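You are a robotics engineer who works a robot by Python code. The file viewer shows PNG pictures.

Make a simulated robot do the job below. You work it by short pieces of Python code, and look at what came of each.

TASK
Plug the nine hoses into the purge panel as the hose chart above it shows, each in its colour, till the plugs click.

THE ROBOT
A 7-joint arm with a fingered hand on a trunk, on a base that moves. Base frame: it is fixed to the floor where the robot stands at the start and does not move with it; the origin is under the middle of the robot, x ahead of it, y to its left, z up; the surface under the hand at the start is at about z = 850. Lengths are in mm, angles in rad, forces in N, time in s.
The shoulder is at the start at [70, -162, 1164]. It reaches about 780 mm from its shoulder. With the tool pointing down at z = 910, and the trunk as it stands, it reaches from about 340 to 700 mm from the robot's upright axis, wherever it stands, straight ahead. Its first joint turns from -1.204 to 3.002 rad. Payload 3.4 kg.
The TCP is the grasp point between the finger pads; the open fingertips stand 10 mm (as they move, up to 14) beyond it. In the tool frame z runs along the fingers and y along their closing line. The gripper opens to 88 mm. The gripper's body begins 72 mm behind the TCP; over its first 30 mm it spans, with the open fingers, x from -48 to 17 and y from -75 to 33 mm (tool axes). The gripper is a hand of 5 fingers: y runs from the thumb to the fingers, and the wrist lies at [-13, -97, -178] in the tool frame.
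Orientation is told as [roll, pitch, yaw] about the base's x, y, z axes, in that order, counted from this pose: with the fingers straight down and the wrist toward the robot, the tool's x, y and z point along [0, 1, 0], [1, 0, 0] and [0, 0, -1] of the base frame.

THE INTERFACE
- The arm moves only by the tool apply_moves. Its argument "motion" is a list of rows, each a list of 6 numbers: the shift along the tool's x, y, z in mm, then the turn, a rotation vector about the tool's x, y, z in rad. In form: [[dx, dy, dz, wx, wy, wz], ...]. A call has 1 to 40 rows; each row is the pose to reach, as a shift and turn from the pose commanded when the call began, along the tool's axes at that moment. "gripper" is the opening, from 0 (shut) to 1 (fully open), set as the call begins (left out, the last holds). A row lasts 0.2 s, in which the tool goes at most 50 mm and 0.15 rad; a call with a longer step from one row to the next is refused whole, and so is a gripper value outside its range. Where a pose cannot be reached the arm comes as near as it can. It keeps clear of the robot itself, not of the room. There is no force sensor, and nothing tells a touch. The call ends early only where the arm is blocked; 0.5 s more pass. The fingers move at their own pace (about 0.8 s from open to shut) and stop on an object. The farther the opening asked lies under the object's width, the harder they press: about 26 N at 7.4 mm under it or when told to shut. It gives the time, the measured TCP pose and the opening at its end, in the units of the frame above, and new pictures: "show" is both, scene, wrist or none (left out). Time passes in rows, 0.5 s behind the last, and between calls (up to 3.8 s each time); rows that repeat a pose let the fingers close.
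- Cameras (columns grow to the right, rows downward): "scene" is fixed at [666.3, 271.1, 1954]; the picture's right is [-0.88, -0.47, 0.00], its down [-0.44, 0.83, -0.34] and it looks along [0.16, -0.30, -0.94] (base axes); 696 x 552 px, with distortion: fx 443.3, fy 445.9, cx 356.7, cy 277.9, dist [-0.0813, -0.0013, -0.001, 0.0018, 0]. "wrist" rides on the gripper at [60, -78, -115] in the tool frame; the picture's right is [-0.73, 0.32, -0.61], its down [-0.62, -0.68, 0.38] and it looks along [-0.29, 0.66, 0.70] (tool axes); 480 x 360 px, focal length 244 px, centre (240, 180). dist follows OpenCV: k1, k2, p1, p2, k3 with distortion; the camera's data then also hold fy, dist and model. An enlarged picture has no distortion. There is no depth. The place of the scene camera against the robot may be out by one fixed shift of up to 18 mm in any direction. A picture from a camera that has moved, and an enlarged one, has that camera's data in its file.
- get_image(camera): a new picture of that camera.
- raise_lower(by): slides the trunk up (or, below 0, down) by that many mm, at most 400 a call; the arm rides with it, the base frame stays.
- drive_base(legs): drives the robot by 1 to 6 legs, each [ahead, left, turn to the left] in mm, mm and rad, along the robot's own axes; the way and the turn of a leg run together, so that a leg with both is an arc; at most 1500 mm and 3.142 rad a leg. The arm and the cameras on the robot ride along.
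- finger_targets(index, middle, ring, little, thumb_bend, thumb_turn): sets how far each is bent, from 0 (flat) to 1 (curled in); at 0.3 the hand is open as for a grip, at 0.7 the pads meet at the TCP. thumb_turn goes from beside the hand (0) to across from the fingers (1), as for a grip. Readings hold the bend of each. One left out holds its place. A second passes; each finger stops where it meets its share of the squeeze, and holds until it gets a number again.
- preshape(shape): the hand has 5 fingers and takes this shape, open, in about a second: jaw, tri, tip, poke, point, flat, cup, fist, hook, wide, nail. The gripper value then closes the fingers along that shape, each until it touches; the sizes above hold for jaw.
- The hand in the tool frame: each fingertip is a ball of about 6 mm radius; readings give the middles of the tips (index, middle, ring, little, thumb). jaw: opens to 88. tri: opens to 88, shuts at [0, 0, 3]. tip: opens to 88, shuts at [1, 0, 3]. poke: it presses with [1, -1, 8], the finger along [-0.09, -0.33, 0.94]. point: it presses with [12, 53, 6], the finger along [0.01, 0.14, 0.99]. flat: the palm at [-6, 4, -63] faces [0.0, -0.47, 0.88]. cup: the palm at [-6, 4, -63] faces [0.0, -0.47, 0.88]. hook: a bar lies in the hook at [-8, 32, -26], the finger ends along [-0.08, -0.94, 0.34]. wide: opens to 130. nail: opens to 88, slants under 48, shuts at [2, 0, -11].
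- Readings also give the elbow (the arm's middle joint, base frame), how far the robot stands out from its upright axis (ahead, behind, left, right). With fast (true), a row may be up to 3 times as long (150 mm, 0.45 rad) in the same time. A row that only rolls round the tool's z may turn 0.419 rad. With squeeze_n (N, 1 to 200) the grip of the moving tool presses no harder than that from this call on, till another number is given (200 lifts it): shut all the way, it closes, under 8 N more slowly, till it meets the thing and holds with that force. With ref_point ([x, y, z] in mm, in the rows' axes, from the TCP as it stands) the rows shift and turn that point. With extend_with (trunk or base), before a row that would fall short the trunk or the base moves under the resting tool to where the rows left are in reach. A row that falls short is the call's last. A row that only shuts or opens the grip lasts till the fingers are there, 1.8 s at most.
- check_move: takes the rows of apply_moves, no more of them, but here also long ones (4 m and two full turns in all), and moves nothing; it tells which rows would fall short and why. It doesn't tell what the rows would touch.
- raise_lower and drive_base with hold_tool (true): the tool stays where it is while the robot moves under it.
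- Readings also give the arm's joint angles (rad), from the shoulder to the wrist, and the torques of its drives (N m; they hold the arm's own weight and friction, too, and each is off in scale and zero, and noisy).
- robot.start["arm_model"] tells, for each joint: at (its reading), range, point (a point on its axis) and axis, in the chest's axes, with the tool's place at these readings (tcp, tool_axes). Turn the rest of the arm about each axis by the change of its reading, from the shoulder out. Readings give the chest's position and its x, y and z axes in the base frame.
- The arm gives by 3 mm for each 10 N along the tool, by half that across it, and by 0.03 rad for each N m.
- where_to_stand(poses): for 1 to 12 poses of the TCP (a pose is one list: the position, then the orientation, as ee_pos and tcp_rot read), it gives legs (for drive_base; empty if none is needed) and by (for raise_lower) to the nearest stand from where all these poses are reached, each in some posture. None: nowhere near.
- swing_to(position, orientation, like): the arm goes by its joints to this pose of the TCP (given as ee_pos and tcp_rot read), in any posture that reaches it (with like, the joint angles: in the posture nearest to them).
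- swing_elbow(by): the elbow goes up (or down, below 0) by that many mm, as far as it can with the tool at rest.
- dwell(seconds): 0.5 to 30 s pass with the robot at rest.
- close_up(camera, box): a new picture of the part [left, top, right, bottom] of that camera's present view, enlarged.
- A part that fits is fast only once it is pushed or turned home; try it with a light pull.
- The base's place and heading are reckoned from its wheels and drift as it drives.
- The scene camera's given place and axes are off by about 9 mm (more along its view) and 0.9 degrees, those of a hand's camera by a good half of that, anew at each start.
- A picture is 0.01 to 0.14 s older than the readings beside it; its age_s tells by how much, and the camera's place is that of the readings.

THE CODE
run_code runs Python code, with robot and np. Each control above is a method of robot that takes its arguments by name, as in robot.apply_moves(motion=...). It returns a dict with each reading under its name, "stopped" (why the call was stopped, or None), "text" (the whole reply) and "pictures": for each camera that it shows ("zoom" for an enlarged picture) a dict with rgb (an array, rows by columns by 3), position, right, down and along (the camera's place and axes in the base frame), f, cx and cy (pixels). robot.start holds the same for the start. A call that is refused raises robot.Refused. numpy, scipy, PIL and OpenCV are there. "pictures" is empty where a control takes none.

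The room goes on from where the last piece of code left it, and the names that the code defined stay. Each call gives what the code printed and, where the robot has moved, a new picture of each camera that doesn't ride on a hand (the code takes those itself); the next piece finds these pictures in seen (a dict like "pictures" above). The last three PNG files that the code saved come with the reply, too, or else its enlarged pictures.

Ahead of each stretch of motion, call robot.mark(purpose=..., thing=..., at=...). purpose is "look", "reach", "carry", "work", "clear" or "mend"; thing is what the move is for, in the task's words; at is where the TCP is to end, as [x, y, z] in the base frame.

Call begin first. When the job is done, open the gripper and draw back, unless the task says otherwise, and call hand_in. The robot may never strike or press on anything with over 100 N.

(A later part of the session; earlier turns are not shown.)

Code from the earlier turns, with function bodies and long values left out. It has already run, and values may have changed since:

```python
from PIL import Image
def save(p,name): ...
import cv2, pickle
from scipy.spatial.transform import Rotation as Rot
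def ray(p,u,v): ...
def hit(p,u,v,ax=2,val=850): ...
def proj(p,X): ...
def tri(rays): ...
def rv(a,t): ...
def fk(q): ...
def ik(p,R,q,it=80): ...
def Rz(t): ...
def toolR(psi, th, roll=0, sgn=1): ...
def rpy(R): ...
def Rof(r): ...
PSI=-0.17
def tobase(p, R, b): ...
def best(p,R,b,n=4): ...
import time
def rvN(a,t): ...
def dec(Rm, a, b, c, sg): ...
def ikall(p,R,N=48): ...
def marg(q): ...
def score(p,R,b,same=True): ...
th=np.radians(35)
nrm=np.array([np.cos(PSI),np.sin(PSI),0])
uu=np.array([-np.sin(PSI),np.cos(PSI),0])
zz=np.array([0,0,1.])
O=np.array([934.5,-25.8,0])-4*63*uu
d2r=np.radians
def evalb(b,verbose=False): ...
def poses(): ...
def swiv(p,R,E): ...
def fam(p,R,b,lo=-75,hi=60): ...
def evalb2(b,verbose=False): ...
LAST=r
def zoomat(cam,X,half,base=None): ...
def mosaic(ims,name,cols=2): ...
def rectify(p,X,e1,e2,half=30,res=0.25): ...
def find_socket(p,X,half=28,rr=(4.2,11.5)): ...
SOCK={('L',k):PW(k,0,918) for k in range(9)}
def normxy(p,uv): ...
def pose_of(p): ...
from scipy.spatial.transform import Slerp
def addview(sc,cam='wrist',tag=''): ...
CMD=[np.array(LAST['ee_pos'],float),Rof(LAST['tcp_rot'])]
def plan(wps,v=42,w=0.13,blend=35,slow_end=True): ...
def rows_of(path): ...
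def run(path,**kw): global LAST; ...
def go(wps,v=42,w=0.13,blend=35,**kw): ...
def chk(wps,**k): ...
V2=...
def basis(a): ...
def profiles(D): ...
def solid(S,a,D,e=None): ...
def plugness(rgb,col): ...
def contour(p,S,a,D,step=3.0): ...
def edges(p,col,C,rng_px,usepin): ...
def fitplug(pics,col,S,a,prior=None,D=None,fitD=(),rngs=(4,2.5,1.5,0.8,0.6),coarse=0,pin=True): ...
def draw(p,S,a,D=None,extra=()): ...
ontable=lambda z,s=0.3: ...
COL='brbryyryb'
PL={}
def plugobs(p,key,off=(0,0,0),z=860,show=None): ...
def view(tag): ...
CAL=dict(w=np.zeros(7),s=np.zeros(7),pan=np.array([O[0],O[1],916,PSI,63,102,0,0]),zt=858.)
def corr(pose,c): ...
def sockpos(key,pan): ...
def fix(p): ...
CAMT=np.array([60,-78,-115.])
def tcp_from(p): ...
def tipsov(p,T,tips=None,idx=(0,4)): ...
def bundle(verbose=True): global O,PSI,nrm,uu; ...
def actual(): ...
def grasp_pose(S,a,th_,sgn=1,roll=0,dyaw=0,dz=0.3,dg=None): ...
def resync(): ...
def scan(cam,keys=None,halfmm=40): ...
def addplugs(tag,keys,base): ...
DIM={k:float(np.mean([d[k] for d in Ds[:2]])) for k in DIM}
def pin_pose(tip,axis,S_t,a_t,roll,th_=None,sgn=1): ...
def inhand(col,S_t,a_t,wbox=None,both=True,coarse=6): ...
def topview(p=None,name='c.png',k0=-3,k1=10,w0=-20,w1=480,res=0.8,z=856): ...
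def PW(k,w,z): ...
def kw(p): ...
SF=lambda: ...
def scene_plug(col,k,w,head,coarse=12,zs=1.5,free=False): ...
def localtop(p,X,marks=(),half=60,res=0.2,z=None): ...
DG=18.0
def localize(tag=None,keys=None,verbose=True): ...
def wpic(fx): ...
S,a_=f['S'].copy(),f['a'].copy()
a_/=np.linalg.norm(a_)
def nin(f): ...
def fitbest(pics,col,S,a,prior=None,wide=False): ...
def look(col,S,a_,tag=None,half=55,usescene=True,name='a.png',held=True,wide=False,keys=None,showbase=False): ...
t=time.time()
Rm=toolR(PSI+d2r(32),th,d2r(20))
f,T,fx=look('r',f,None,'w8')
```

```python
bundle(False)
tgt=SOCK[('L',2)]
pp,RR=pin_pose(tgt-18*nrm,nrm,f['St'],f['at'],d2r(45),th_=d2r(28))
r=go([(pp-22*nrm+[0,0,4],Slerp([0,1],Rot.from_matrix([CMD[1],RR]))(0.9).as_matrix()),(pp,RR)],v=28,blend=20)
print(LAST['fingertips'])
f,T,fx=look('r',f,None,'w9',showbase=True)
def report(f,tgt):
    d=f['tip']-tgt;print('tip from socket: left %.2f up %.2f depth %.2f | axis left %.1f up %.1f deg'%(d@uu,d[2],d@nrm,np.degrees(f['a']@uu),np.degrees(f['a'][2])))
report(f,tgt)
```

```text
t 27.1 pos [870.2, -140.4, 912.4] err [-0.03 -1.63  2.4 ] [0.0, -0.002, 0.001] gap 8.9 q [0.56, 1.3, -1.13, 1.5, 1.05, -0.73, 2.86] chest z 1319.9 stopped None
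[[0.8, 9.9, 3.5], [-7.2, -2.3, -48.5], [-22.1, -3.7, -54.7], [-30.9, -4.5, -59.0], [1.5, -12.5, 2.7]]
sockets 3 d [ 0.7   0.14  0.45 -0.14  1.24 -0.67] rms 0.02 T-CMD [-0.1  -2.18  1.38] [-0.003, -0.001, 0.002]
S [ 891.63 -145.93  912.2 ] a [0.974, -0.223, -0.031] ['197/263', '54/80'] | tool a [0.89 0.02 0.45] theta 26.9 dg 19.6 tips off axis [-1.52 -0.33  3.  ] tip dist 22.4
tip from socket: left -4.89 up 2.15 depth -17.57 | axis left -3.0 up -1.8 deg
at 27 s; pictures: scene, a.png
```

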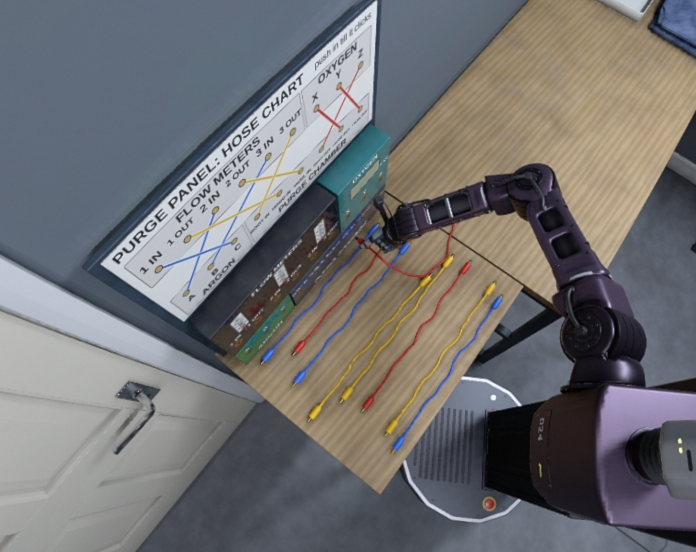

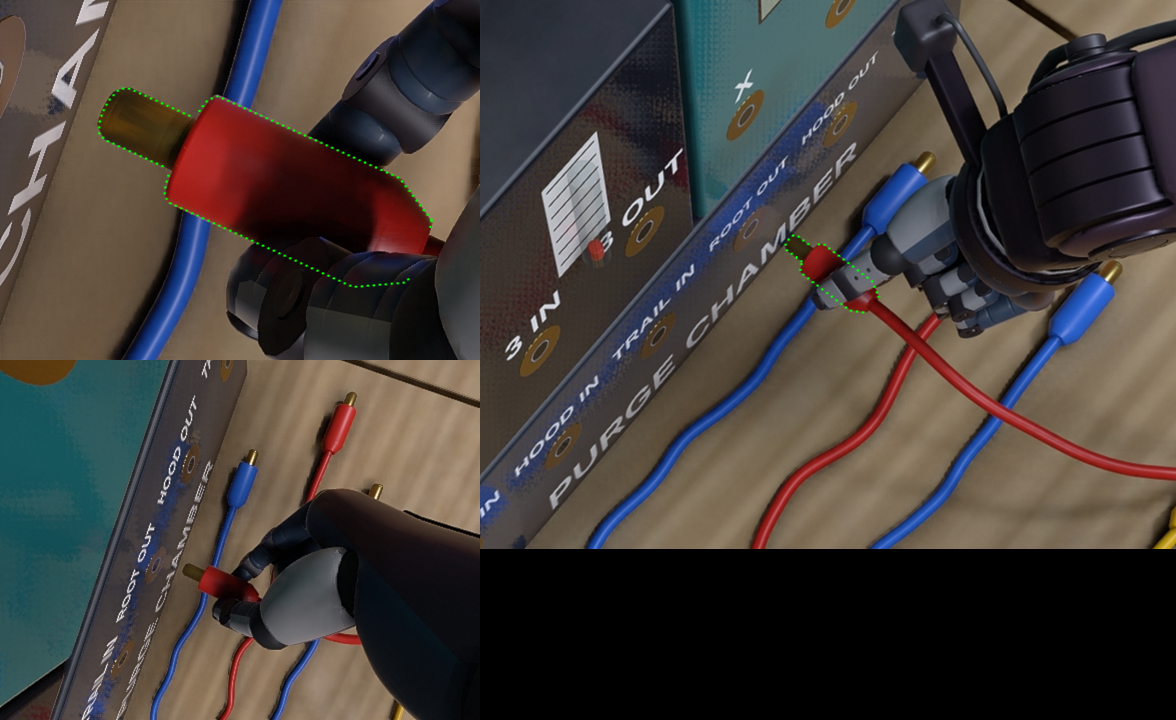

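```python
bundle()
fx,T=localize();base=wpic(fx);ims=[]
for key in[('PR',0),('PR',1)]:
    S,a_=PL[key];p=fx(zoomat('wrist',S-12*a_,40,base));g=fitplug([p],COL[key[1]],S,a_,ontable(CAL['zt'],0.05),coarse=6,fitD=('R','Lc','Lt','rt','rp','Lp'))
    print({k:round(float(v),2) for k,v in g['D'].items()},g['info'],g['S']-S);ims.append(draw(p,g['S'],g['a'],g['D']))
for pic,key in((V2[0],('PL',4)),(V2[1],('PL',2))):
    S,a_=PL[key];p=fix(pic);g=fitplug([p],COL[key[1]],S,a_,ontable(CAL['zt']+0.4,0.05),coarse=6,fitD=('R','Lc','Lt','rt','rp','Lp'))
    print({k:round(float(v),2) for k,v in g['D'].items()},g['info'],g['S']-S)
tgt=SOCK[('L',2)]
pw=fx(zoomat('wrist',f['S']+4*f['a'],60,base));ps=fix(zoomat('scene',f['S'],58,SF()))
g=fitplug([pw],'r',f['S'],f['a'],rngs=(1.5,1,0.7,0.5,0.5));g['tip']=g['S']+DIM['Lp']*g['a'];report(g,tgt);print(g['info'],g['sd'])
h=fitplug([pw,ps],'r',f['S'],f['a'],rngs=(1.5,1,0.7,0.5,0.5));h['tip']=h['S']+DIM['Lp']*h['a'];report(h,tgt);print(h['info'],h['sd'])
ims.append(draw(pw,g['S'],g['a'],extra=[tgt]));ims.append(draw(ps,g['S'],g['a'],extra=[tgt])[120:480,150:630]);mosaic(ims,'a.png')
```

```text
wrist w1 9 rms 0.05 max 0.13 [ 0.13  0.9  -0.43  0.14  0.81  0.99]
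scene  36 rms 0.18 max 0.86 
wrist w2 9 rms 0.04 max 0.09 [ 0.25 -1.07  0.87  0.27  0.12 -1.57]
   tip wrist [-0.12 -0.59]
   tip wrist [0.65 1.54]
   tip scene [-0.65  0.21]
   tip scene [ 0.04 -0.07]
wrist w3 8 rms 0.04 max 0.09 [-0.67  0.05  0.97  0.07 -1.1  -0.25]
wrist w4 9 rms 0.03 max 0.08 [ 0.09  0.09  0.12 -2.08  0.6  -0.09]
wrist w5 3 rms 0.00 max 0.01 [-0.56 -0.38 -0.22  0.25 -0.9   0.64]
wrist w6 6 rms 0.02 max 0.03 [ 0.15  0.62 -0.78 -0.41 -1.11 -1.3 ]
wrist w7 6 rms 0.01 max 0.02 [-0.26 -0.61 -0.23  1.11  0.72  0.17]
wrist w8 6 rms 0.01 max 0.03 [ 0.5   0.4  -0.41 -0.63  0.88  1.23]
wrist w9 3 rms 0.01 max 0.02 [ 0.46  0.05  0.32 -0.21  0.66 -0.71]
w [-0.23 -4.    3.6  -9.4   4.47 -9.91 -0.03] [0.51 0.6  1.14 1.39 1.48 2.29 0.88]
s [-8.31  3.7  -3.17 -3.09 -1.94 -1.01  0.11] [1.48 1.54 3.15 1.34 1.36 2.27 1.61]
pan [900.108, -273.053, 909.8421, -0.1722, 63.9884, 104.9507, -0.0002, -0.0005] [0.87 0.87 1.14 0.   0.14 0.24 0.   0.  ] zt 857.7250230439233 1.0617611410557481
sockets 3 d [ 0.43  0.11  0.3   0.21  0.97 -0.46] rms 0.01 T-CMD [ 0.22 -2.21  1.54] [-0.003, -0.001, 0.002]
{'R': 7.75, 'Lc': 28.25, 'Lt': 6.24, 'rt': 4.42, 'rp': 3.58, 'Lp': 12.33} ['228/273'] [-0.22 -0.16  0.  ]
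{'R': 7.99, 'Lc': 28.68, 'Lt': 6.18, 'rt': 4.51, 'rp': 3.9, 'Lp': 12.2} ['260/294'] [-0.62 -0.47 -0.  ]
{'R': 7.92, 'Lc': 28.51, 'Lt': 6.0, 'rt': 4.52, 'rp': 3.86, 'Lp': 12.34} ['237/240'] [-1.51 -0.11  0.4 ]
{'R': 7.81, 'Lc': 28.26, 'Lt': 5.73, 'rt': 4.71, 'rp': 3.88, 'Lp': 12.47} ['192/196'] [-2.05 -0.38  0.4 ]
tip from socket: left -5.54 up 4.26 depth -17.71 | axis left -4.1 up 1.9 deg
['183/246'] [0.12 0.13 0.53 0.01 0.02]
tip from socket: left -4.86 up 1.88 depth -17.50 | axis left -2.8 up -2.5 deg
['170/243', '52/80'] [0.12 0.07 0.26 0.   0.02]
at 27 s; pictures: a.png
```

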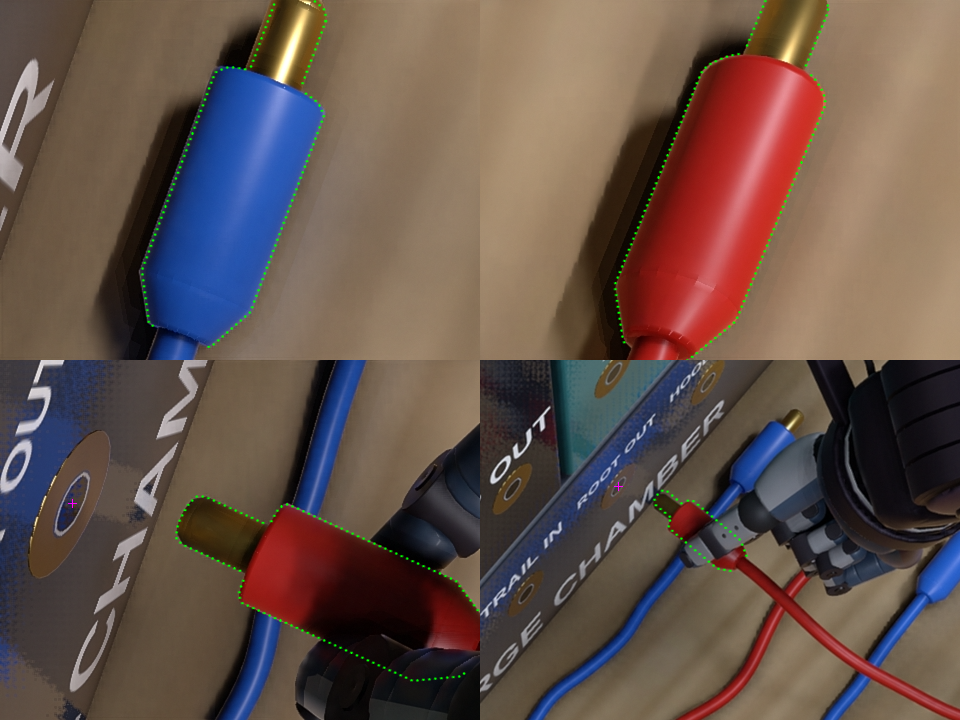

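```python
DIM=dict(R=7.9,Lc=28.45,Lt=6.05,rt=4.52,rp=3.87,Lp=12.3)
def fitbest(pics,col,S,a,prior=None,wide=False):
    c=[fitplug(pics,col,S,a,prior,rngs=(3,2,1.5,1,0.7)),fitplug(pics,col,S,a,prior,rngs=(6,5,3,2,1.5,1,0.7)),fitplug(pics,col,S,a,prior,coarse=8,rngs=(3,3,2,1.5,1,0.7))]
    if wide:
        e1,e2=basis(a)
        for d in(e1,-e1,e2,-e2):
            a2=a+0.3*d;a2/=np.linalg.norm(a2);c.append(fitplug(pics,col,S-DG*a+DG*a2,a2,prior,rngs=(5,4,3,2,1.5,1,0.7)))
    f=max(c,key=nin)
    two=len(pics)>1 and int(f['info'][1].split('/')[0])>20
    g=fitplug(pics,col,f['S'],f['a'],prior,rngs=(1.5,1,0.7,0.5,0.5),fitD=('R','Lc') if two else ())
    if abs(g['D']['R']-DIM['R'])>0.25 or abs(g['D']['Lc']-DIM['Lc'])>1.2 or nin(g)<0.9*nin(f): g=fitplug(pics,col,f['S'],f['a'],prior,rngs=(1,0.7,0.5))
    g['info'].append('R%.2f'%g['D']['R']) if False else None
    return g
f,T,fx=look('r',f,None);report(f,tgt);print(f['D'])
def aim(f,T,tip,axis=None,gain=1.0):
    """new commanded pose that moves the measured pin tip to tip and its axis toward axis"""
    dR=np.eye(3)
    if axis is not None:
        c=np.cross(f['a'],axis);s=np.linalg.norm(c);dR=rv(c/s,gain*np.arctan2(s,f['a']@axis))
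    pn=tip-dR@(f['tip']-T[0])
    return CMD[0]+(pn-T[0]),dR@CMD[1]
robot.mark(purpose='work',thing='red hose plug into ROOT OUT',at=(tgt-20*nrm).round().tolist())
pp,RR=aim(f,T,tgt-4*nrm,nrm)
r=go([(pp,RR)],v=6)
f,T,fx=look('r',f,None,'w10');report(f,tgt);print(f['D'],LAST['joint torques'])
```

```text
sockets 3 d [ 0.43  0.11  0.29  0.2   0.96 -0.47] rms 0.01 T-CMD [ 0.22 -2.21  1.54] [-0.003, -0.001, 0.002]
S [ 891.82 -146.02  912.16] a [0.974, -0.226, -0.021] ['191/263', '43/80'] | tool a [0.9  0.01 0.44] theta 26.4 dg 19.6 tips off axis [-1.36 -0.63  2.76] tip dist 22.4
tip from socket: left -4.93 up 2.08 depth -17.66 | axis left -3.2 up -1.2 deg
{'R': np.float64(7.902765419721399), 'Lc': np.float64(28.22584802321901), 'Lt': 6.05, 'rt': 4.52, 'rp': 3.87, 'Lp': 12.3}
t 28.6 pos [884.3, -140.8, 907.9] err [ 0.14 -2.66  0.69] [0.003, -0.002, -0.003] gap 8.9 q [0.57, 1.26, -1.13, 1.42, 1.1, -0.69, 2.74] chest z 1319.9 stopped None
sockets 2 d [ 0.04  0.76 -0.29 -0.9   0.17 -1.12] rms 0.01 T-CMD [ 0.75 -1.91 -0.36] [0.006, -0.002, -0.002]
S [ 906.77 -144.    908.  ] a [0.986, -0.165, -0.019] ['186/266', '55/81'] | tool a [0.89 0.02 0.46] theta 27.5 dg 19.8 tips off axis [-1.62 -0.43  3.13] tip dist 22.4
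tip from socket: left 0.38 up -2.05 depth -3.26 | axis left 0.3 up -1.1 deg
{'R': np.float64(7.847282921035691), 'Lc': np.float64(28.417764123824558), 'Lt': 6.05, 'rt': 4.52, 'rp': 3.87, 'Lp': 12.3} [4.79, 10.41, 5.02, 0.7, -0.2, 0.08, 0.06]
at 29 s; pictures: scene, a.png
```

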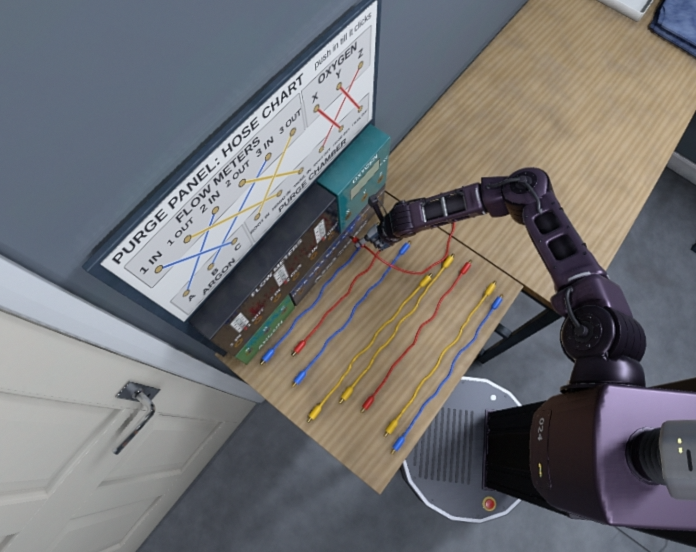

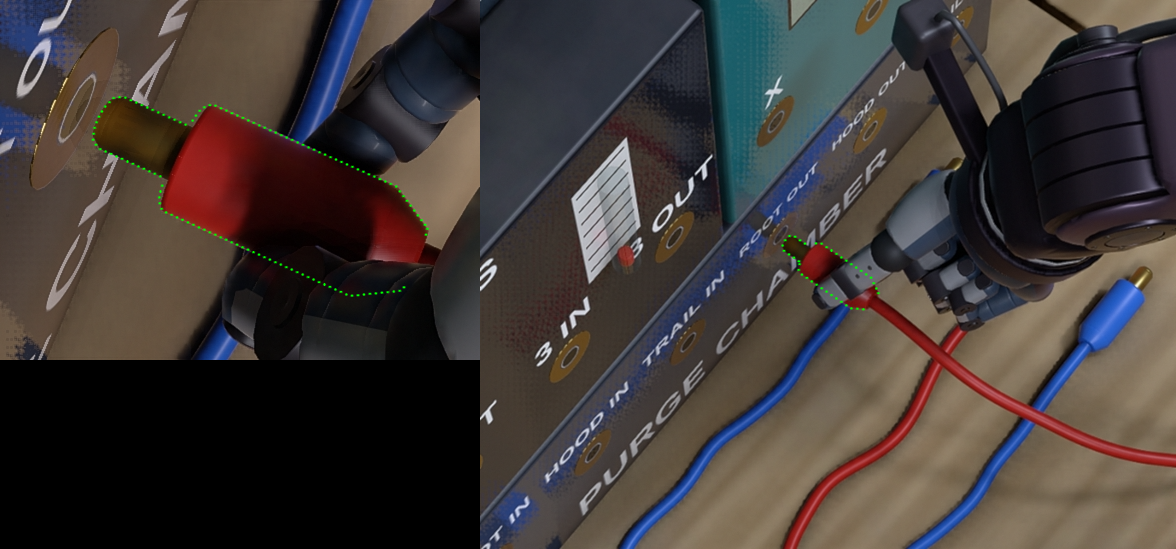

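```python
pp,RR=aim(f,T,tgt-1.5*nrm+[0,0,-0.2])
r=run([(pp-1*nrm,RR),(pp,RR),(pp+3*nrm,RR),(pp+6*nrm,RR)])
f,T,fx=look('r',f,None);report(f,tgt);print(LAST['joint torques'],LAST['fingertips'])
```

```text
t 29.6 pos [891.2, -140.4, 910.2] err [-0.53 -0.55  1.14] [0.004, -0.001, -0.005] gap 8.8 q [0.59, 1.25, -1.12, 1.39, 1.12, -0.7, 2.69] chest z 1319.9 stopped None
sockets 1 d [-0.62 -0.47 -0.75  0.51 -0.7  -0.18] rms 0.01 T-CMD [-0.27 -1.35  0.18] [0.004, -0.001, -0.001]
S [ 912.2  -145.12  910.4 ] a [0.987, -0.162, -0.018] ['181/264', '49/79'] | tool a [0.89 0.01 0.46] theta 27.6 dg 18.7 tips off axis [-1.54 -0.52  2.96] tip dist 21.9
tip from socket: left 0.25 up 0.36 depth 2.29 | axis left 0.6 up -1.0 deg
[5.48, 10.92, 5.9, 0.1, -0.24, 0.45, 0.06] [[1.0, 9.7, 2.1], [-7.2, -2.3, -48.5], [-22.1, -3.7, -54.7], [-30.9, -4.5, -59.0], [1.6, -12.1, 3.5]]
at 30 s; pictures: scene, a.png
```

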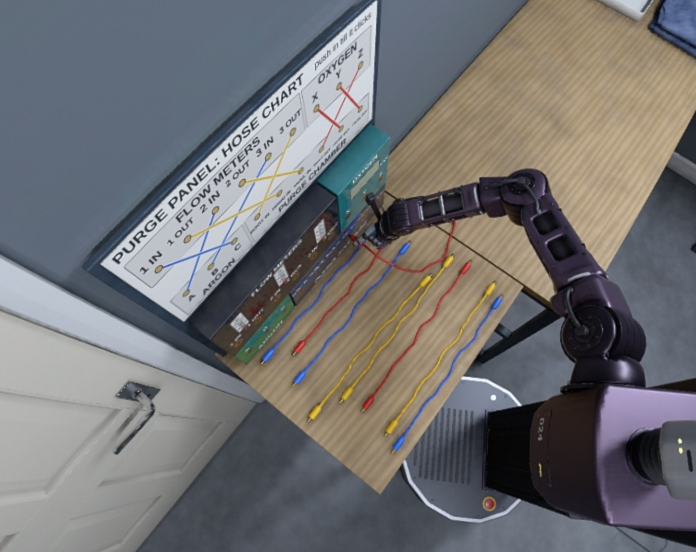

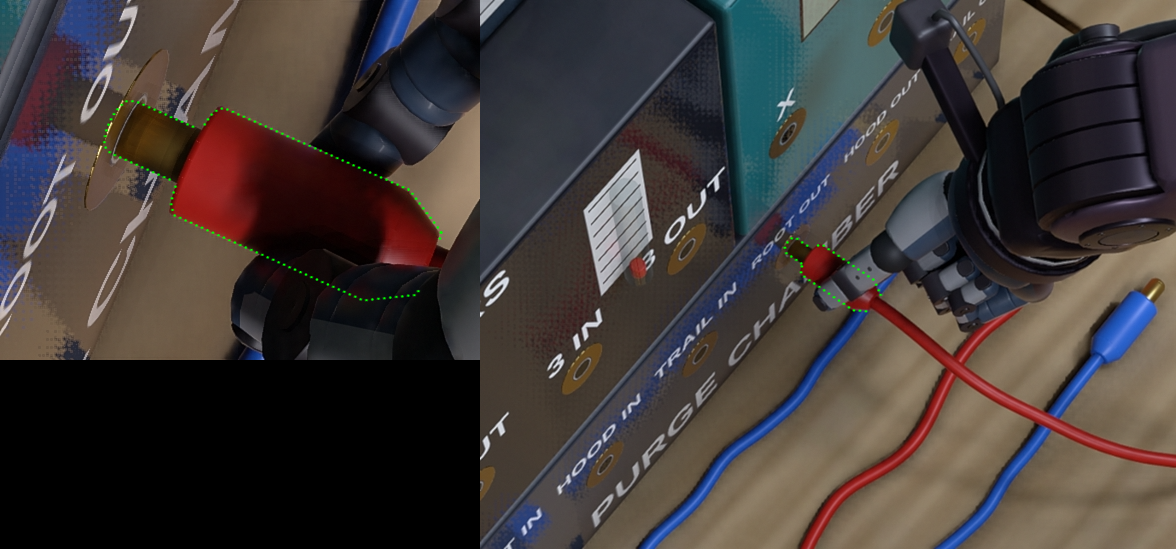

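```python
p0=CMD[0].copy()
r=run([(p0+d*nrm,CMD[1]) for d in(3,6,9,12)],gripper=0.0,squeeze_n=22)
f['St']=f['St']
f,T,fx=look('r',f,None);report(f,tgt);print(LAST['joint torques'],LAST['fingertips'])
```

```text
t 30.8 pos [898.9, -140.1, 908.5] err [-4.66  1.8  -0.56] [0.001, 0.002, -0.001] gap 7.1 q [0.61, 1.22, -1.12, 1.33, 1.15, -0.72, 2.64] chest z 1321.4 stopped None
Traceback (most recent call last):
  File "code34", line 10, in look
    fx,T=localize(tag,keys);base=wpic(fx)
         ~~~~~~~~^^^^^^^^^^
  File "code31", line 9, in localize
    sc=scan('wrist',keys);ob={k:o['xy'] for k,o in sc.items() if o['e']<0.13 and o['q']>0.08 and 3.7<o['r']<4.6}
  File "code23", line 8, in scan
    pf=fix(zoomat(cam,X,max(W/12,halfmm*base['f']/dep),base));o=find_socket(pf,X,half=20)
           ~~~~~~^^^^^^^^^^^^^^^^^^^^^^^^^^^^^^^^^^^^^^^^^^^
  File "code14", line 5, in zoomat
    return robot.close_up(camera=cam,box=[int(round(u-hw)),int(round(v-hh)),int(round(u+hw)),int(round(v+hh))])['pictures']['zoom']
           ~~~~~~~~~~~~~~^^^^^^^^^^^^^^^^^^^^^^^^^^^^^^^^^^^^^^^^^^^^^^^^^^^^^^^^^^^^^^^^^^^^^^^^^^^^^^^^^^^^^^
Refused: -10 is not a number from 0 to 480
at 31 s; pictures: scene, 265_zoom.png, 266_zoom.png, 267_zoom.png
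```

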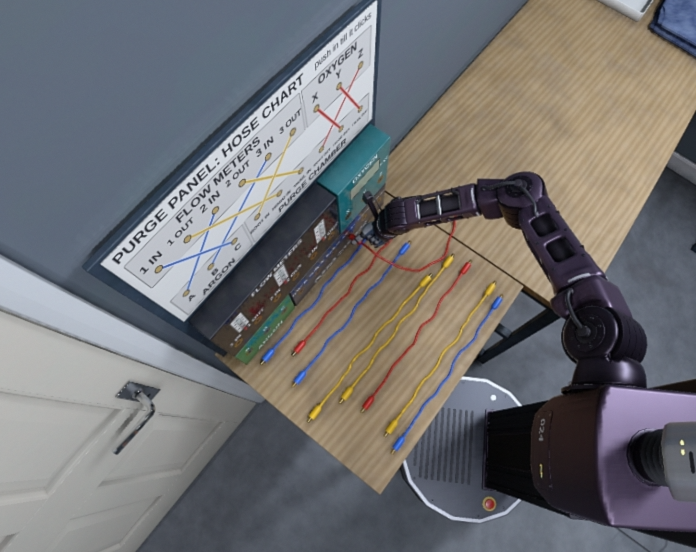

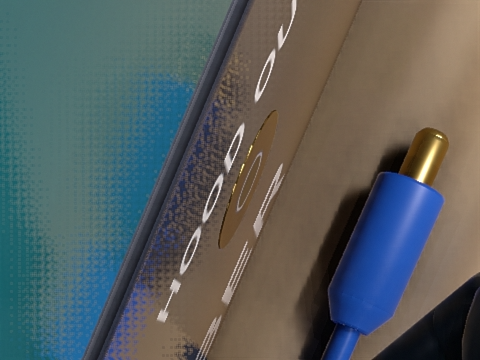

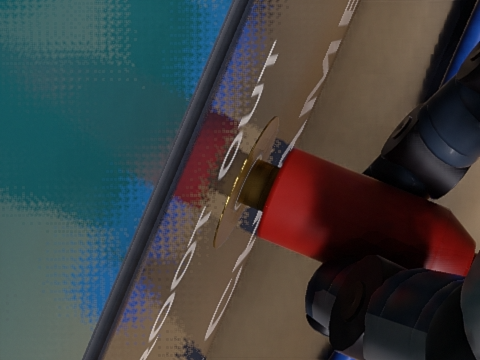

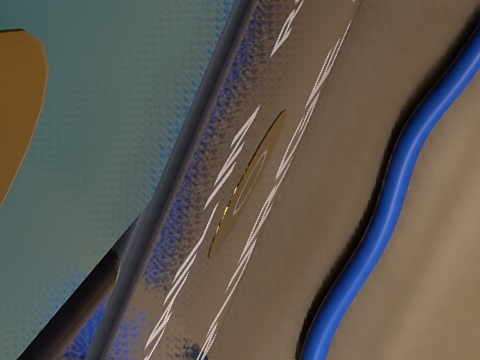

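```python
def zoomat(cam,X,half,base=None):
    if base is None: base=robot.get_image(camera=cam)['pictures'][cam]
    u,v=proj(base,X)[0];H,W=base['rgb'].shape[:2];hw=min(half,W/2);hh=hw*H/W
    u=min(max(u,hw),W-hw);v=min(max(v,hh),H-hh)
    return robot.close_up(camera=cam,box=[int(round(u-hw)),int(round(v-hh)),int(round(u+hw)),int(round(v+hh))])['pictures']['zoom']
def scan(cam,keys=None,halfmm=40):
    base=fix(robot.get_image(camera=cam)['pictures'][cam]);H,W=base['rgb'].shape[:2];out={}
    for key in(keys or SOCK):
        X=SOCK[key];dep=(X-base['position'])@base['along']
        if dep<50 or key in FILLED:continue
        u,v=proj(base,X)[0]
        if not(6<u<W-6 and 6<v<H-6):continue
        pf=fix(zoomat(cam,X,max(W/12,halfmm*base['f']/dep),base));o=find_socket(pf,X,half=20)
        c=CAL['s' if cam=='scene' else 'w'];o['xy']=normxy(pf,o['uv'])*(1+c[6]);o['pose']=pf['raw'];out[key]=o
    return out
FILLED={}
f,T,fx=look('r',f,None);report(f,tgt);print(LAST['joint torques'],LAST['fingertips'])
cam=T[0]+T[1]@CAMT;print('camera kw',kw(cam),cam[2])
def force(tq0):
    """outside force on the tool from the change in joint torques"""
    x,Rx,P,A=fk(np.array(LAST['joint angles']));Cx=np.array(LAST['chest axes']).T
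    J=np.cross(A,x-P)/1000;F=np.linalg.lstsq(J[:4],(np.array(LAST['joint torques'])-tq0)[:4],rcond=None)[0];F=Cx@F
    return np.array([F@nrm,F@uu,F[2]])
print('push (in,left,up)',force([4.79,10.41,5.02,0.7,-0.2,0.08,0.06]))
```

```text
sockets 0 d [-0.64  0.4  -0.21 -0.52 -0.72  0.13] rms 0.00 T-CMD [-5.74  0.63 -1.11] [-0.001, 0.001, -0.0]
S [ 916.54 -146.18  910.47] a [0.986, -0.144, 0.078] ['163/269', '25/82'] | tool a [ 0.91 -0.06  0.41] theta 24.3 dg 17.8 tips off axis [-1.74 -0.71  3.73] tip dist 17.4
tip from socket: left 0.17 up 1.61 depth 6.70 | axis left 1.6 up 4.5 deg
[8.0, 12.91, 8.39, -2.1, -1.08, 1.8, 0.28] [[0.9, 8.7, 2.5], [-7.2, -2.3, -48.5], [-22.1, -3.7, -54.7], [-30.9, -4.5, -59.0], [0.4, -8.7, 2.2]]
camera kw [ 1.46 22.89] 1054.8691579717631
push (in,left,up) [12.38 -1.74 -1.05]
at 31 s; pictures: a.png
```

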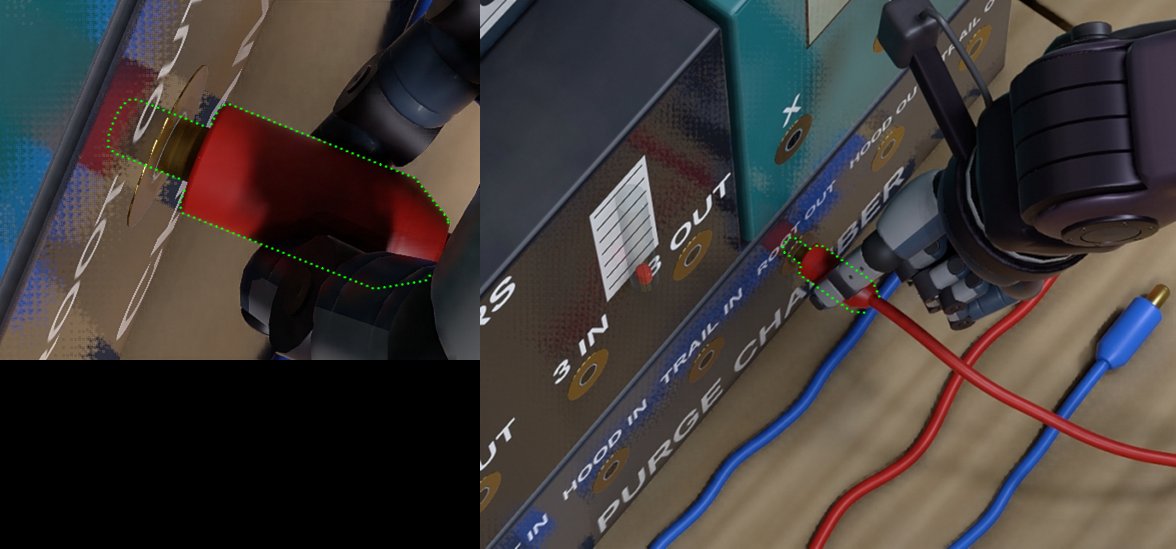

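```python
TQ0=np.array([4.79,10.41,5.02,0.7,-0.2,0.08,0.06])
upd=CMD[1]@np.array([np.sin(d2r(27)),0,-np.cos(d2r(27))])
p0=CMD[0].copy()
r=run([(p0+d*nrm+upd*d*0.15,CMD[1]) for d in(2,4,6)])
f,T,fx=look('r',f,None,held=False);report(f,tgt);print(LAST['fingertips'],'push',force(TQ0))
```

```text
t 31.7 pos [903.0, -141.1, 907.4] err [-6.37  2.46 -2.3 ] [-0.002, 0.007, 0.002] gap 6.4 q [0.62, 1.2, -1.11, 1.3, 1.17, -0.73, 2.61] chest z 1320.7 stopped None
sockets 0 d [-0.09  0.27  0.15 -0.28 -0.11  0.02] rms 0.00 T-CMD [-6.44  1.85 -2.02] [-0.002, 0.005, 0.001]
S [ 917.7  -146.51  909.91] a [0.993, -0.118, 0.021] ['138/267', '35/81'] | tool a [ 0.89 -0.05  0.46] theta 27.5 dg 14.9 tips off axis [-2.44 -0.98  4.59] tip dist 18.1
tip from socket: left 0.38 up 0.35 depth 7.92 | axis left 3.1 up 1.2 deg
[[0.9, 8.7, 2.5], [-7.2, -2.3, -48.5], [-22.1, -3.7, -54.7], [-30.9, -4.5, -59.0], [-1.8, -9.1, 0.9]] push [19.39 -4.26 -1.16]
at 32 s; pictures: scene, a.png
```

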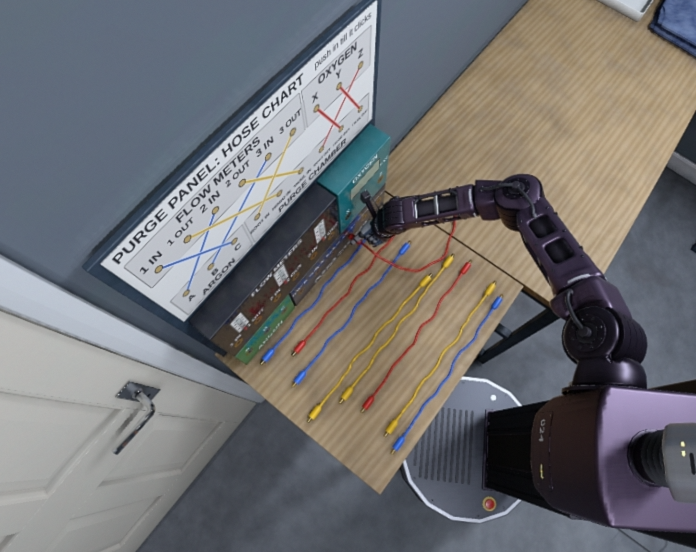

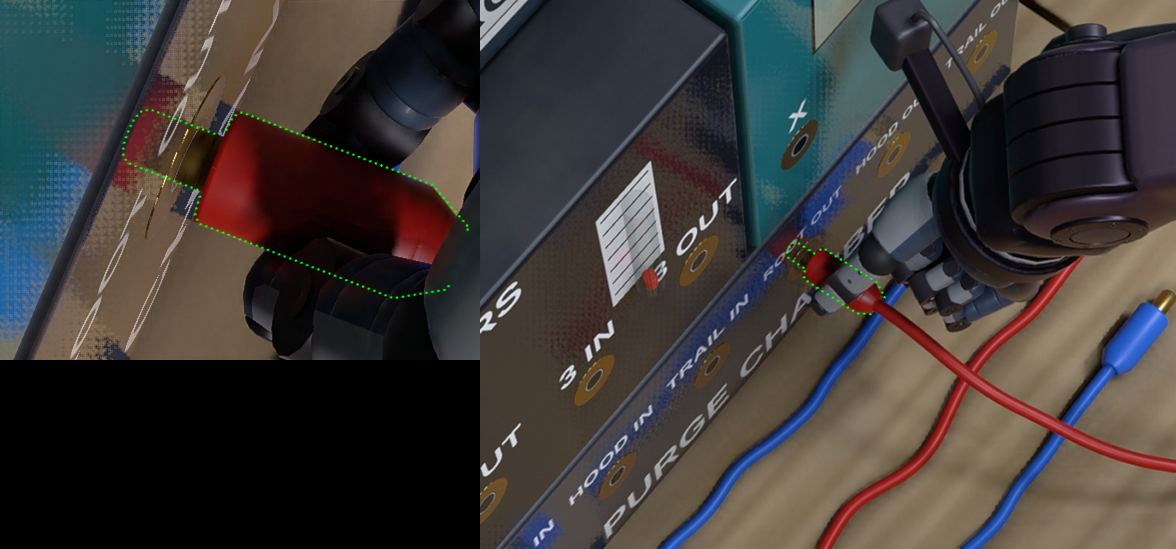

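```python
cam=T[0]+T[1]@CAMT;print('camera kw',kw(cam),cam[2])
base=wpic(fx)
a1=fx(zoomat('wrist',tgt,40,base));a2=fix(zoomat('scene',cam,58,SF()))
foot=cam+nrm*kw(cam)[1]
mosaic([a1,draw(a2,f['S'],f['a'],extra=[cam,foot,foot+20*uu,foot-20*uu])],'a.png')
print(LAST['text'])
```

```text
camera kw [ 1.48 17.12] 1054.665164899402
clock: 31.7
ee_pos: [903.0, -141.1, 907.4]
tcp_rot: [0.461, 0.782, -1.734]
finger_gap: 6.4
shape: tip
bend: [0.66, 1.0, 1.0, 1.0, 0.66, 1.0]
fingertips: [[0.9, 8.7, 2.5], [-7.2, -2.3, -48.5], [-22.1, -3.7, -54.7], [-30.9, -4.5, -59.0], [-1.8, -9.1, 0.9]]
joint angles: [0.62, 1.197, -1.114, 1.297, 1.166, -0.726, 2.608]
joint torques: [9.57, 15.33, 10.4, -4.16, -1.59, 2.53, 0.34]
elbow: [593.6, -232.7, 1217.9]
joints allow a turn about the tool's z of: [1.047, -1.396]
trunk travel left (down, up): [-807.0, 133.0]
robot x, y, heading: [283.4, 116.7, 0.357]
stands out: [497.0, 261.0, 261.0, 520.0]
chest position: [286.4, 121.1, 1320.7]
chest axes: [[0.9354, 0.3537, 0.0015], [-0.3537, 0.9354, 0.0009], [-0.0011, -0.0014, 1.0]]
at 32 s; pictures: a.png
```

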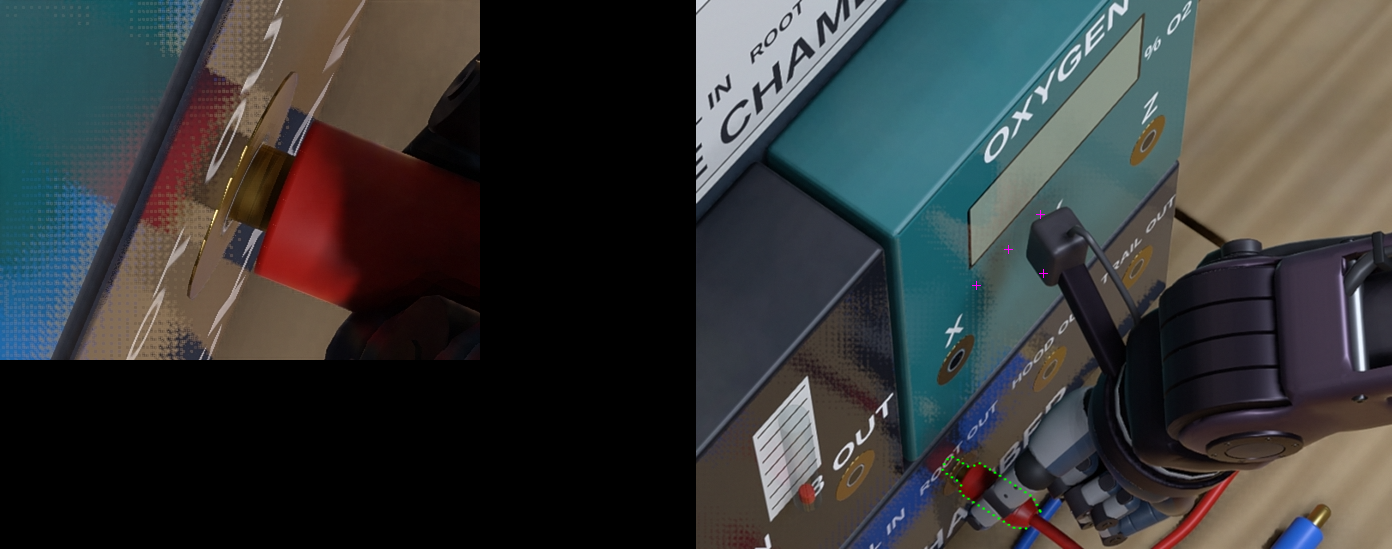

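```python
c_t=f['St']-17*f['at'];c=CMD[0]+CMD[1]@c_t
path=[]
for d,push in((4,-1),(8,-1.5),(12,-1),(12,1),(12,3)):
    Rn=CMD[1]@rv(np.array([0,1.,0]),d2r(d));path.append((c-Rn@c_t+push*nrm+(1.8*uu+1.2*zz)*d/12,Rn))
r=run(path,gripper=0.0,squeeze_n=30)
f,T,fx=look('r',f['S'],f['a'],held=False);report(f,tgt);print(LAST['fingertips'],'push',force(TQ0),LAST['joint torques'])
```

```text
t 33.2 pos [907.9, -136.6, 907.1] err [-5.37  6.1  -4.09] [0.006, 0.009, 0.004] gap 6.3 q [0.31, 1.12, -0.72, 1.41, 0.75, -0.78, 2.95] chest z 1320.3 stopped None
sockets 2 d [-1.33  0.15  0.41  0.07 -1.02  0.14] rms 0.02 T-CMD [-4.62  5.04 -5.2 ] [0.003, 0.01, 0.005]
S [ 923.52 -147.47  910.52] a [0.99, -0.136, 0.033] ['117/269', '33/83'] | tool a [ 0.79 -0.04  0.61] theta 37.9 dg 15.6 tips off axis [-5.92 -0.52  7.57] tip dist 13.8
tip from socket: left 0.20 up 1.11 depth 13.83 | axis left 2.1 up 1.9 deg
[[0.8, 8.7, 3.1], [-7.2, -2.3, -48.5], [-19.9, -3.2, -54.1], [-30.9, -4.5, -59.0], [-1.3, -4.6, -0.1]] push [  6.   -14.68  17.69] [10.01, 23.44, 14.16, -4.29, -3.33, 1.46, 0.55]
at 33 s; pictures: scene, a.png
```

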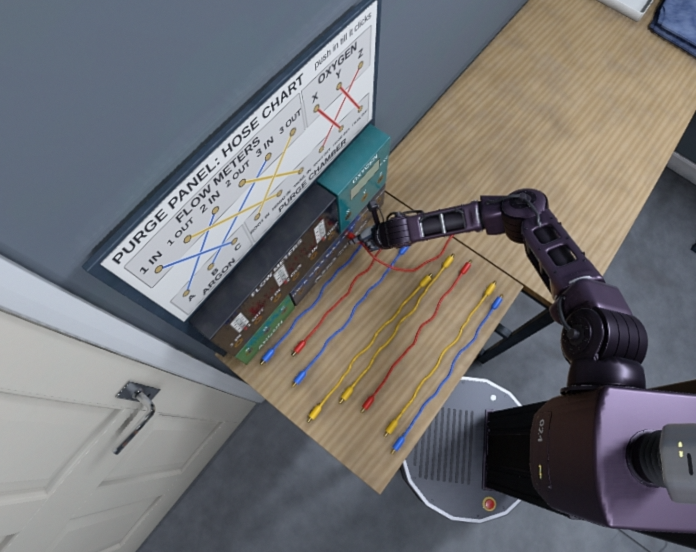

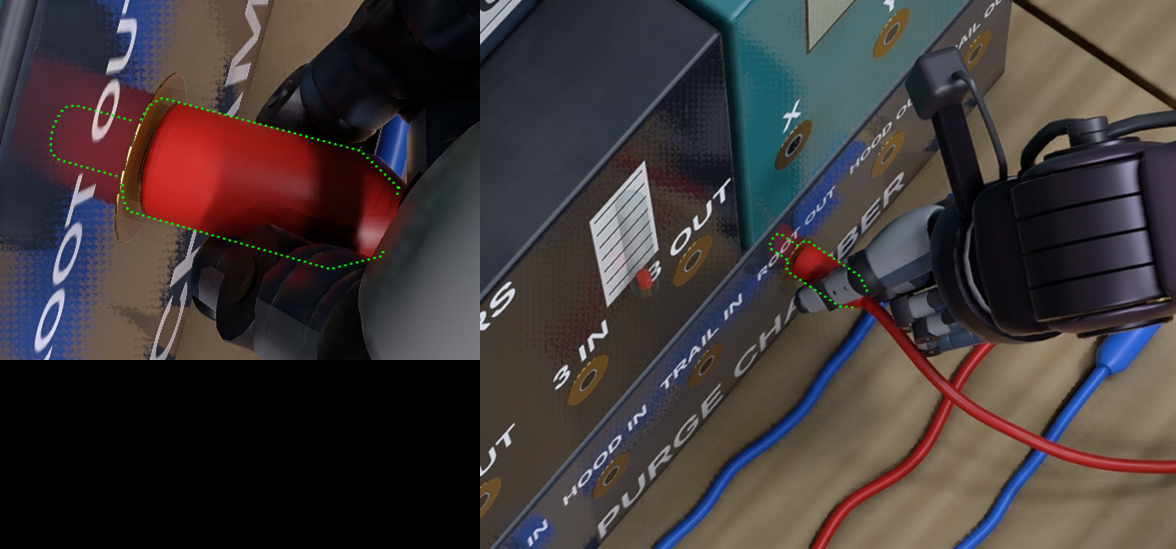

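```python
base=wpic(fx);a0=fx(zoomat('wrist',tgt,40,base))
robot.mark(purpose='work',thing='light pull on the red plug in ROOT OUT',at=(T[0]-4*nrm).round().tolist())
neutral=T[0]-np.array([0.3,-1.4,0.3])
r=run([(neutral+1*nrm,CMD[1]),(neutral-2*nrm,CMD[1]),(neutral-4*nrm,CMD[1])],gripper=0.0,squeeze_n=10)
fx,T=localize();base=wpic(fx);a1=fx(zoomat('wrist',tgt,40,base));print(LAST['fingertips'],LAST['joint torques'])
mosaic([a0,a1,draw(a0,tgt,nrm),draw(a1,tgt,nrm)],'a.png')
```

```text
t 34.2 pos [907.2, -135.7, 905.9] err [ 2.8  -0.12  0.2 ] [0.001, 0.003, -0.002] gap 4.5 q [0.23, 1.09, -0.6, 1.44, 0.7, -0.82, 2.93] chest z 1319.6 stopped None
sockets 2 d [ 0.72 -0.13 -0.13  0.23  0.81  0.48] rms 0.01 T-CMD [ 2.54 -0.75 -0.63] [0.002, 0.005, 0.001]
[[1.9, 8.7, 4.0], [-7.2, -2.3, -48.5], [-19.9, -3.2, -54.1], [-30.9, -4.5, -59.0], [-0.3, -6.2, 1.1]] [5.4, 13.44, 5.95, 2.82, -0.32, 0.33, 0.04]
at 34 s; pictures: scene, a.png
```

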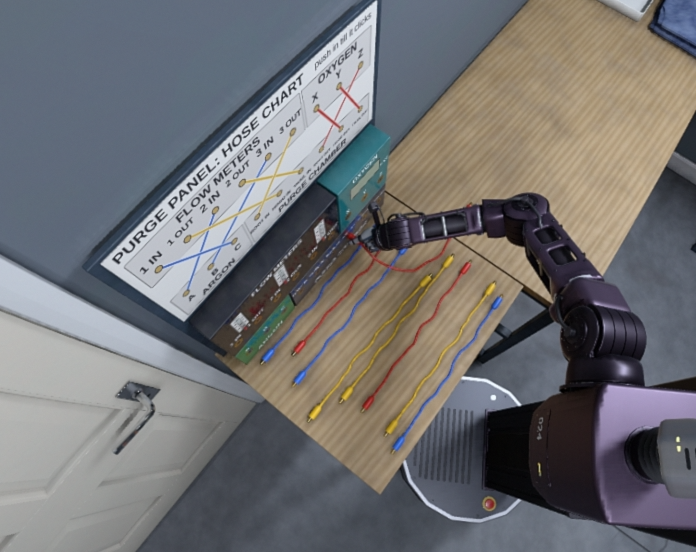

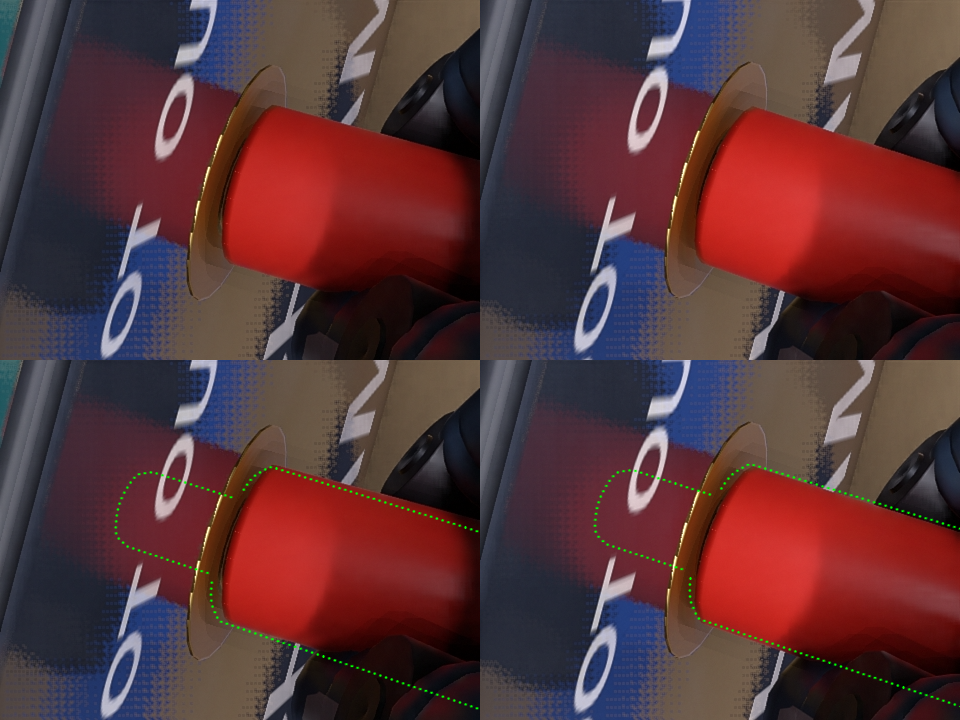

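```python
FILLED[('L',2)]='r'
HS=np.array([[0,18,3,7],[0,24,-15,8],[3,29,-35,9],[8,25,-68,11],[0,-19,3,8],[0,-30,-18,9],[3,-41,-45,13],[5,-50,-70,15],[-7,5,-32,12],[-22,5,-38,12],[-35,3,-43,11],
 [-38,20,-72,12],[-15,20,-72,13],[-32,-10,-90,17],[0,-10,-90,18],[-30,-38,-108,18],[2,-38,-108,18],[-13,-64,-134,38],[-13,-97,-178,48],[63,-86,-122,15],[35,-76,-128,8]],float)
HN='iTip iDIP iPIP iMCP tTip tIP tMid tBase mid ring little palmL palmM p3 p4 p5 p6 wring wrist cam bracket'.split()
def clear(path,skip=(),verbose=True):
    w={'panel':(1e9,),'table':(1e9,),'plugs':(1e9,)}
    for i,(p,R) in enumerate(path):
        C=p+HS[:,:3]@R.T;k=(C-O)@uu;ww=-(C-O)@nrm
        du=np.maximum(np.maximum(-40-k,k-552),0)
        d1=np.linalg.norm(np.c_[du,np.maximum(ww,0),np.maximum(C[:,2]-1105,0)],axis=1)+np.minimum(ww,0)*(du==0)*(C[:,2]<1105)
        d=np.minimum(d1,ww+75)-HS[:,3];j=d.argmin()
        if d[j]<w['panel'][0]:w['panel']=(round(d[j],1),i,HN[j])
        d=C[:,2]-850-HS[:,3];d[[0,4]]+=20;j=d.argmin()
        if d[j]<w['table'][0]:w['table']=(round(d[j],1),i,HN[j])
        for key in FILLED:
            if key in skip:continue
            v=C-SOCK[key];t=np.clip(-v@nrm,0,45);d=np.linalg.norm(v+np.outer(t,nrm),axis=1)-8-HS[:,3];j=d.argmin()
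            if d[j]<w['plugs'][0]:w['plugs']=(round(d[j],1),i,HN[j],key)
    if verbose:print(len(path),'rows',{k:tuple(float(x) if isinstance(x,np.floating) else x for x in v) for k,v in w.items()})
    return w
def reach(path):
    t=robot.check_move(motion=rows_of(path[:40]))['text'];print(t.split('fingertips')[0].strip());return t.startswith('every')
def mixR(Ra,Rb,t): return Slerp([0,1],Rot.from_matrix([Ra,Rb]))(t).as_matrix()
def updir(R,a): 
    z=R[:,2];d=z-a*(z@a);return -d/np.linalg.norm(d)
DG=22.0
S,a_=PL[('PR',1)];THM=d2r(45)
gp,gR=grasp_pose(S,a_,THM,-1,dz=0)
ud=updir(CMD[1],nrm);p0=CMD[0].copy();R0_=CMD[1].copy()
wps=[(p0+32*ud-12*nrm,R0_),(p0+[0,0,75]-75*nrm-45*uu,mixR(R0_,gR,0.25)),(gp+[0,0,95]-25*nrm,mixR(R0_,gR,0.85)),(gp+[0,0,24],gR)]
path=[(p0,R0_)]*2+plan(wps,blend=22);clear(path[4:]);clear([(gp,gR)]);reach(path)
```

```text
20 rows {'panel': (42.3, 0, 'iTip'), 'table': (36.7, 19, 'iDIP'), 'plugs': (26.9, 0, 'iTip', ('L', 2))}
1 rows {'panel': (43.1, 0, 'iPIP'), 'table': (12.7, 0, 'iDIP'), 'plugs': (53.5, 0, 'p4', ('L', 2))}
every row is in reach
at 34 s; pictures: scene
```

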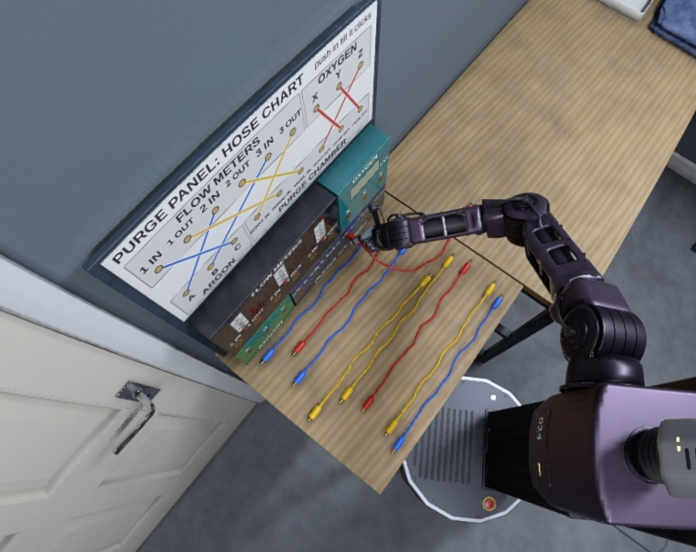

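```python
THM=d2r(42);gp,gR=grasp_pose(S,a_,THM,-1,dz=0)
CMD[0]=CMD[0]+[0.2,-1.2,0.2];p0=CMD[0].copy()
robot.mark(purpose='clear',thing='red plug in ROOT OUT',at=(p0+32*ud-12*nrm).round().tolist())
r=run([(p0+2*nrm,R0_),(p0+2*nrm+4*ud,R0_),(p0+16*ud-3*nrm,R0_),(p0+32*ud-12*nrm,R0_)],gripper=0.32,squeeze_n=200)
robot.mark(purpose='reach',thing='right plug of the inner red hose',at=gp.round().tolist())
wps=[(p0+[0,0,75]-75*nrm-45*uu,mixR(R0_,gR,0.25)),(gp+[0,0,95]-25*nrm,mixR(R0_,gR,0.85)),(gp+[0,0,24],gR)]
r=go(wps,blend=25)
f,T,fx=look('r',S,a_,'w11',held=False,showbase=True);topview(k0=-6)
```

```text
t 35.6 pos [888.8, -156.1, 928.2] err [-0.07  1.08 -0.16] [-0.001, 0.001, -0.002] gap 27.1 q [0.01, 1.12, -0.32, 1.55, 0.71, -0.88, 2.86] chest z 1319.5 stopped None
t 40.3 pos [820.5, -257.9, 885.8] err [0.03 0.24 1.55] [-0.005, 0.003, 0.005] gap 27.0 q [0.18, 1.11, -0.75, 1.48, 0.07, -1.23, 1.0] chest z 1319.1 stopped None
sockets 1 d [ 0.31  0.38  0.01 -0.77  0.25  0.38] rms 0.01 T-CMD [-0.58 -1.22  1.23] [-0.004, 0.002, 0.004]
S [ 810.94 -271.29  861.96] a [-0.187, -0.982, 0.002] ['112/189', '3/74'] | tool a [-0.74 -0.02  0.67] theta 42.1 dg 11.5 tips off axis [-14.48   5.63 -15.83] tip dist 40.5
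at 40 s; pictures: scene, a.png, c.png
```

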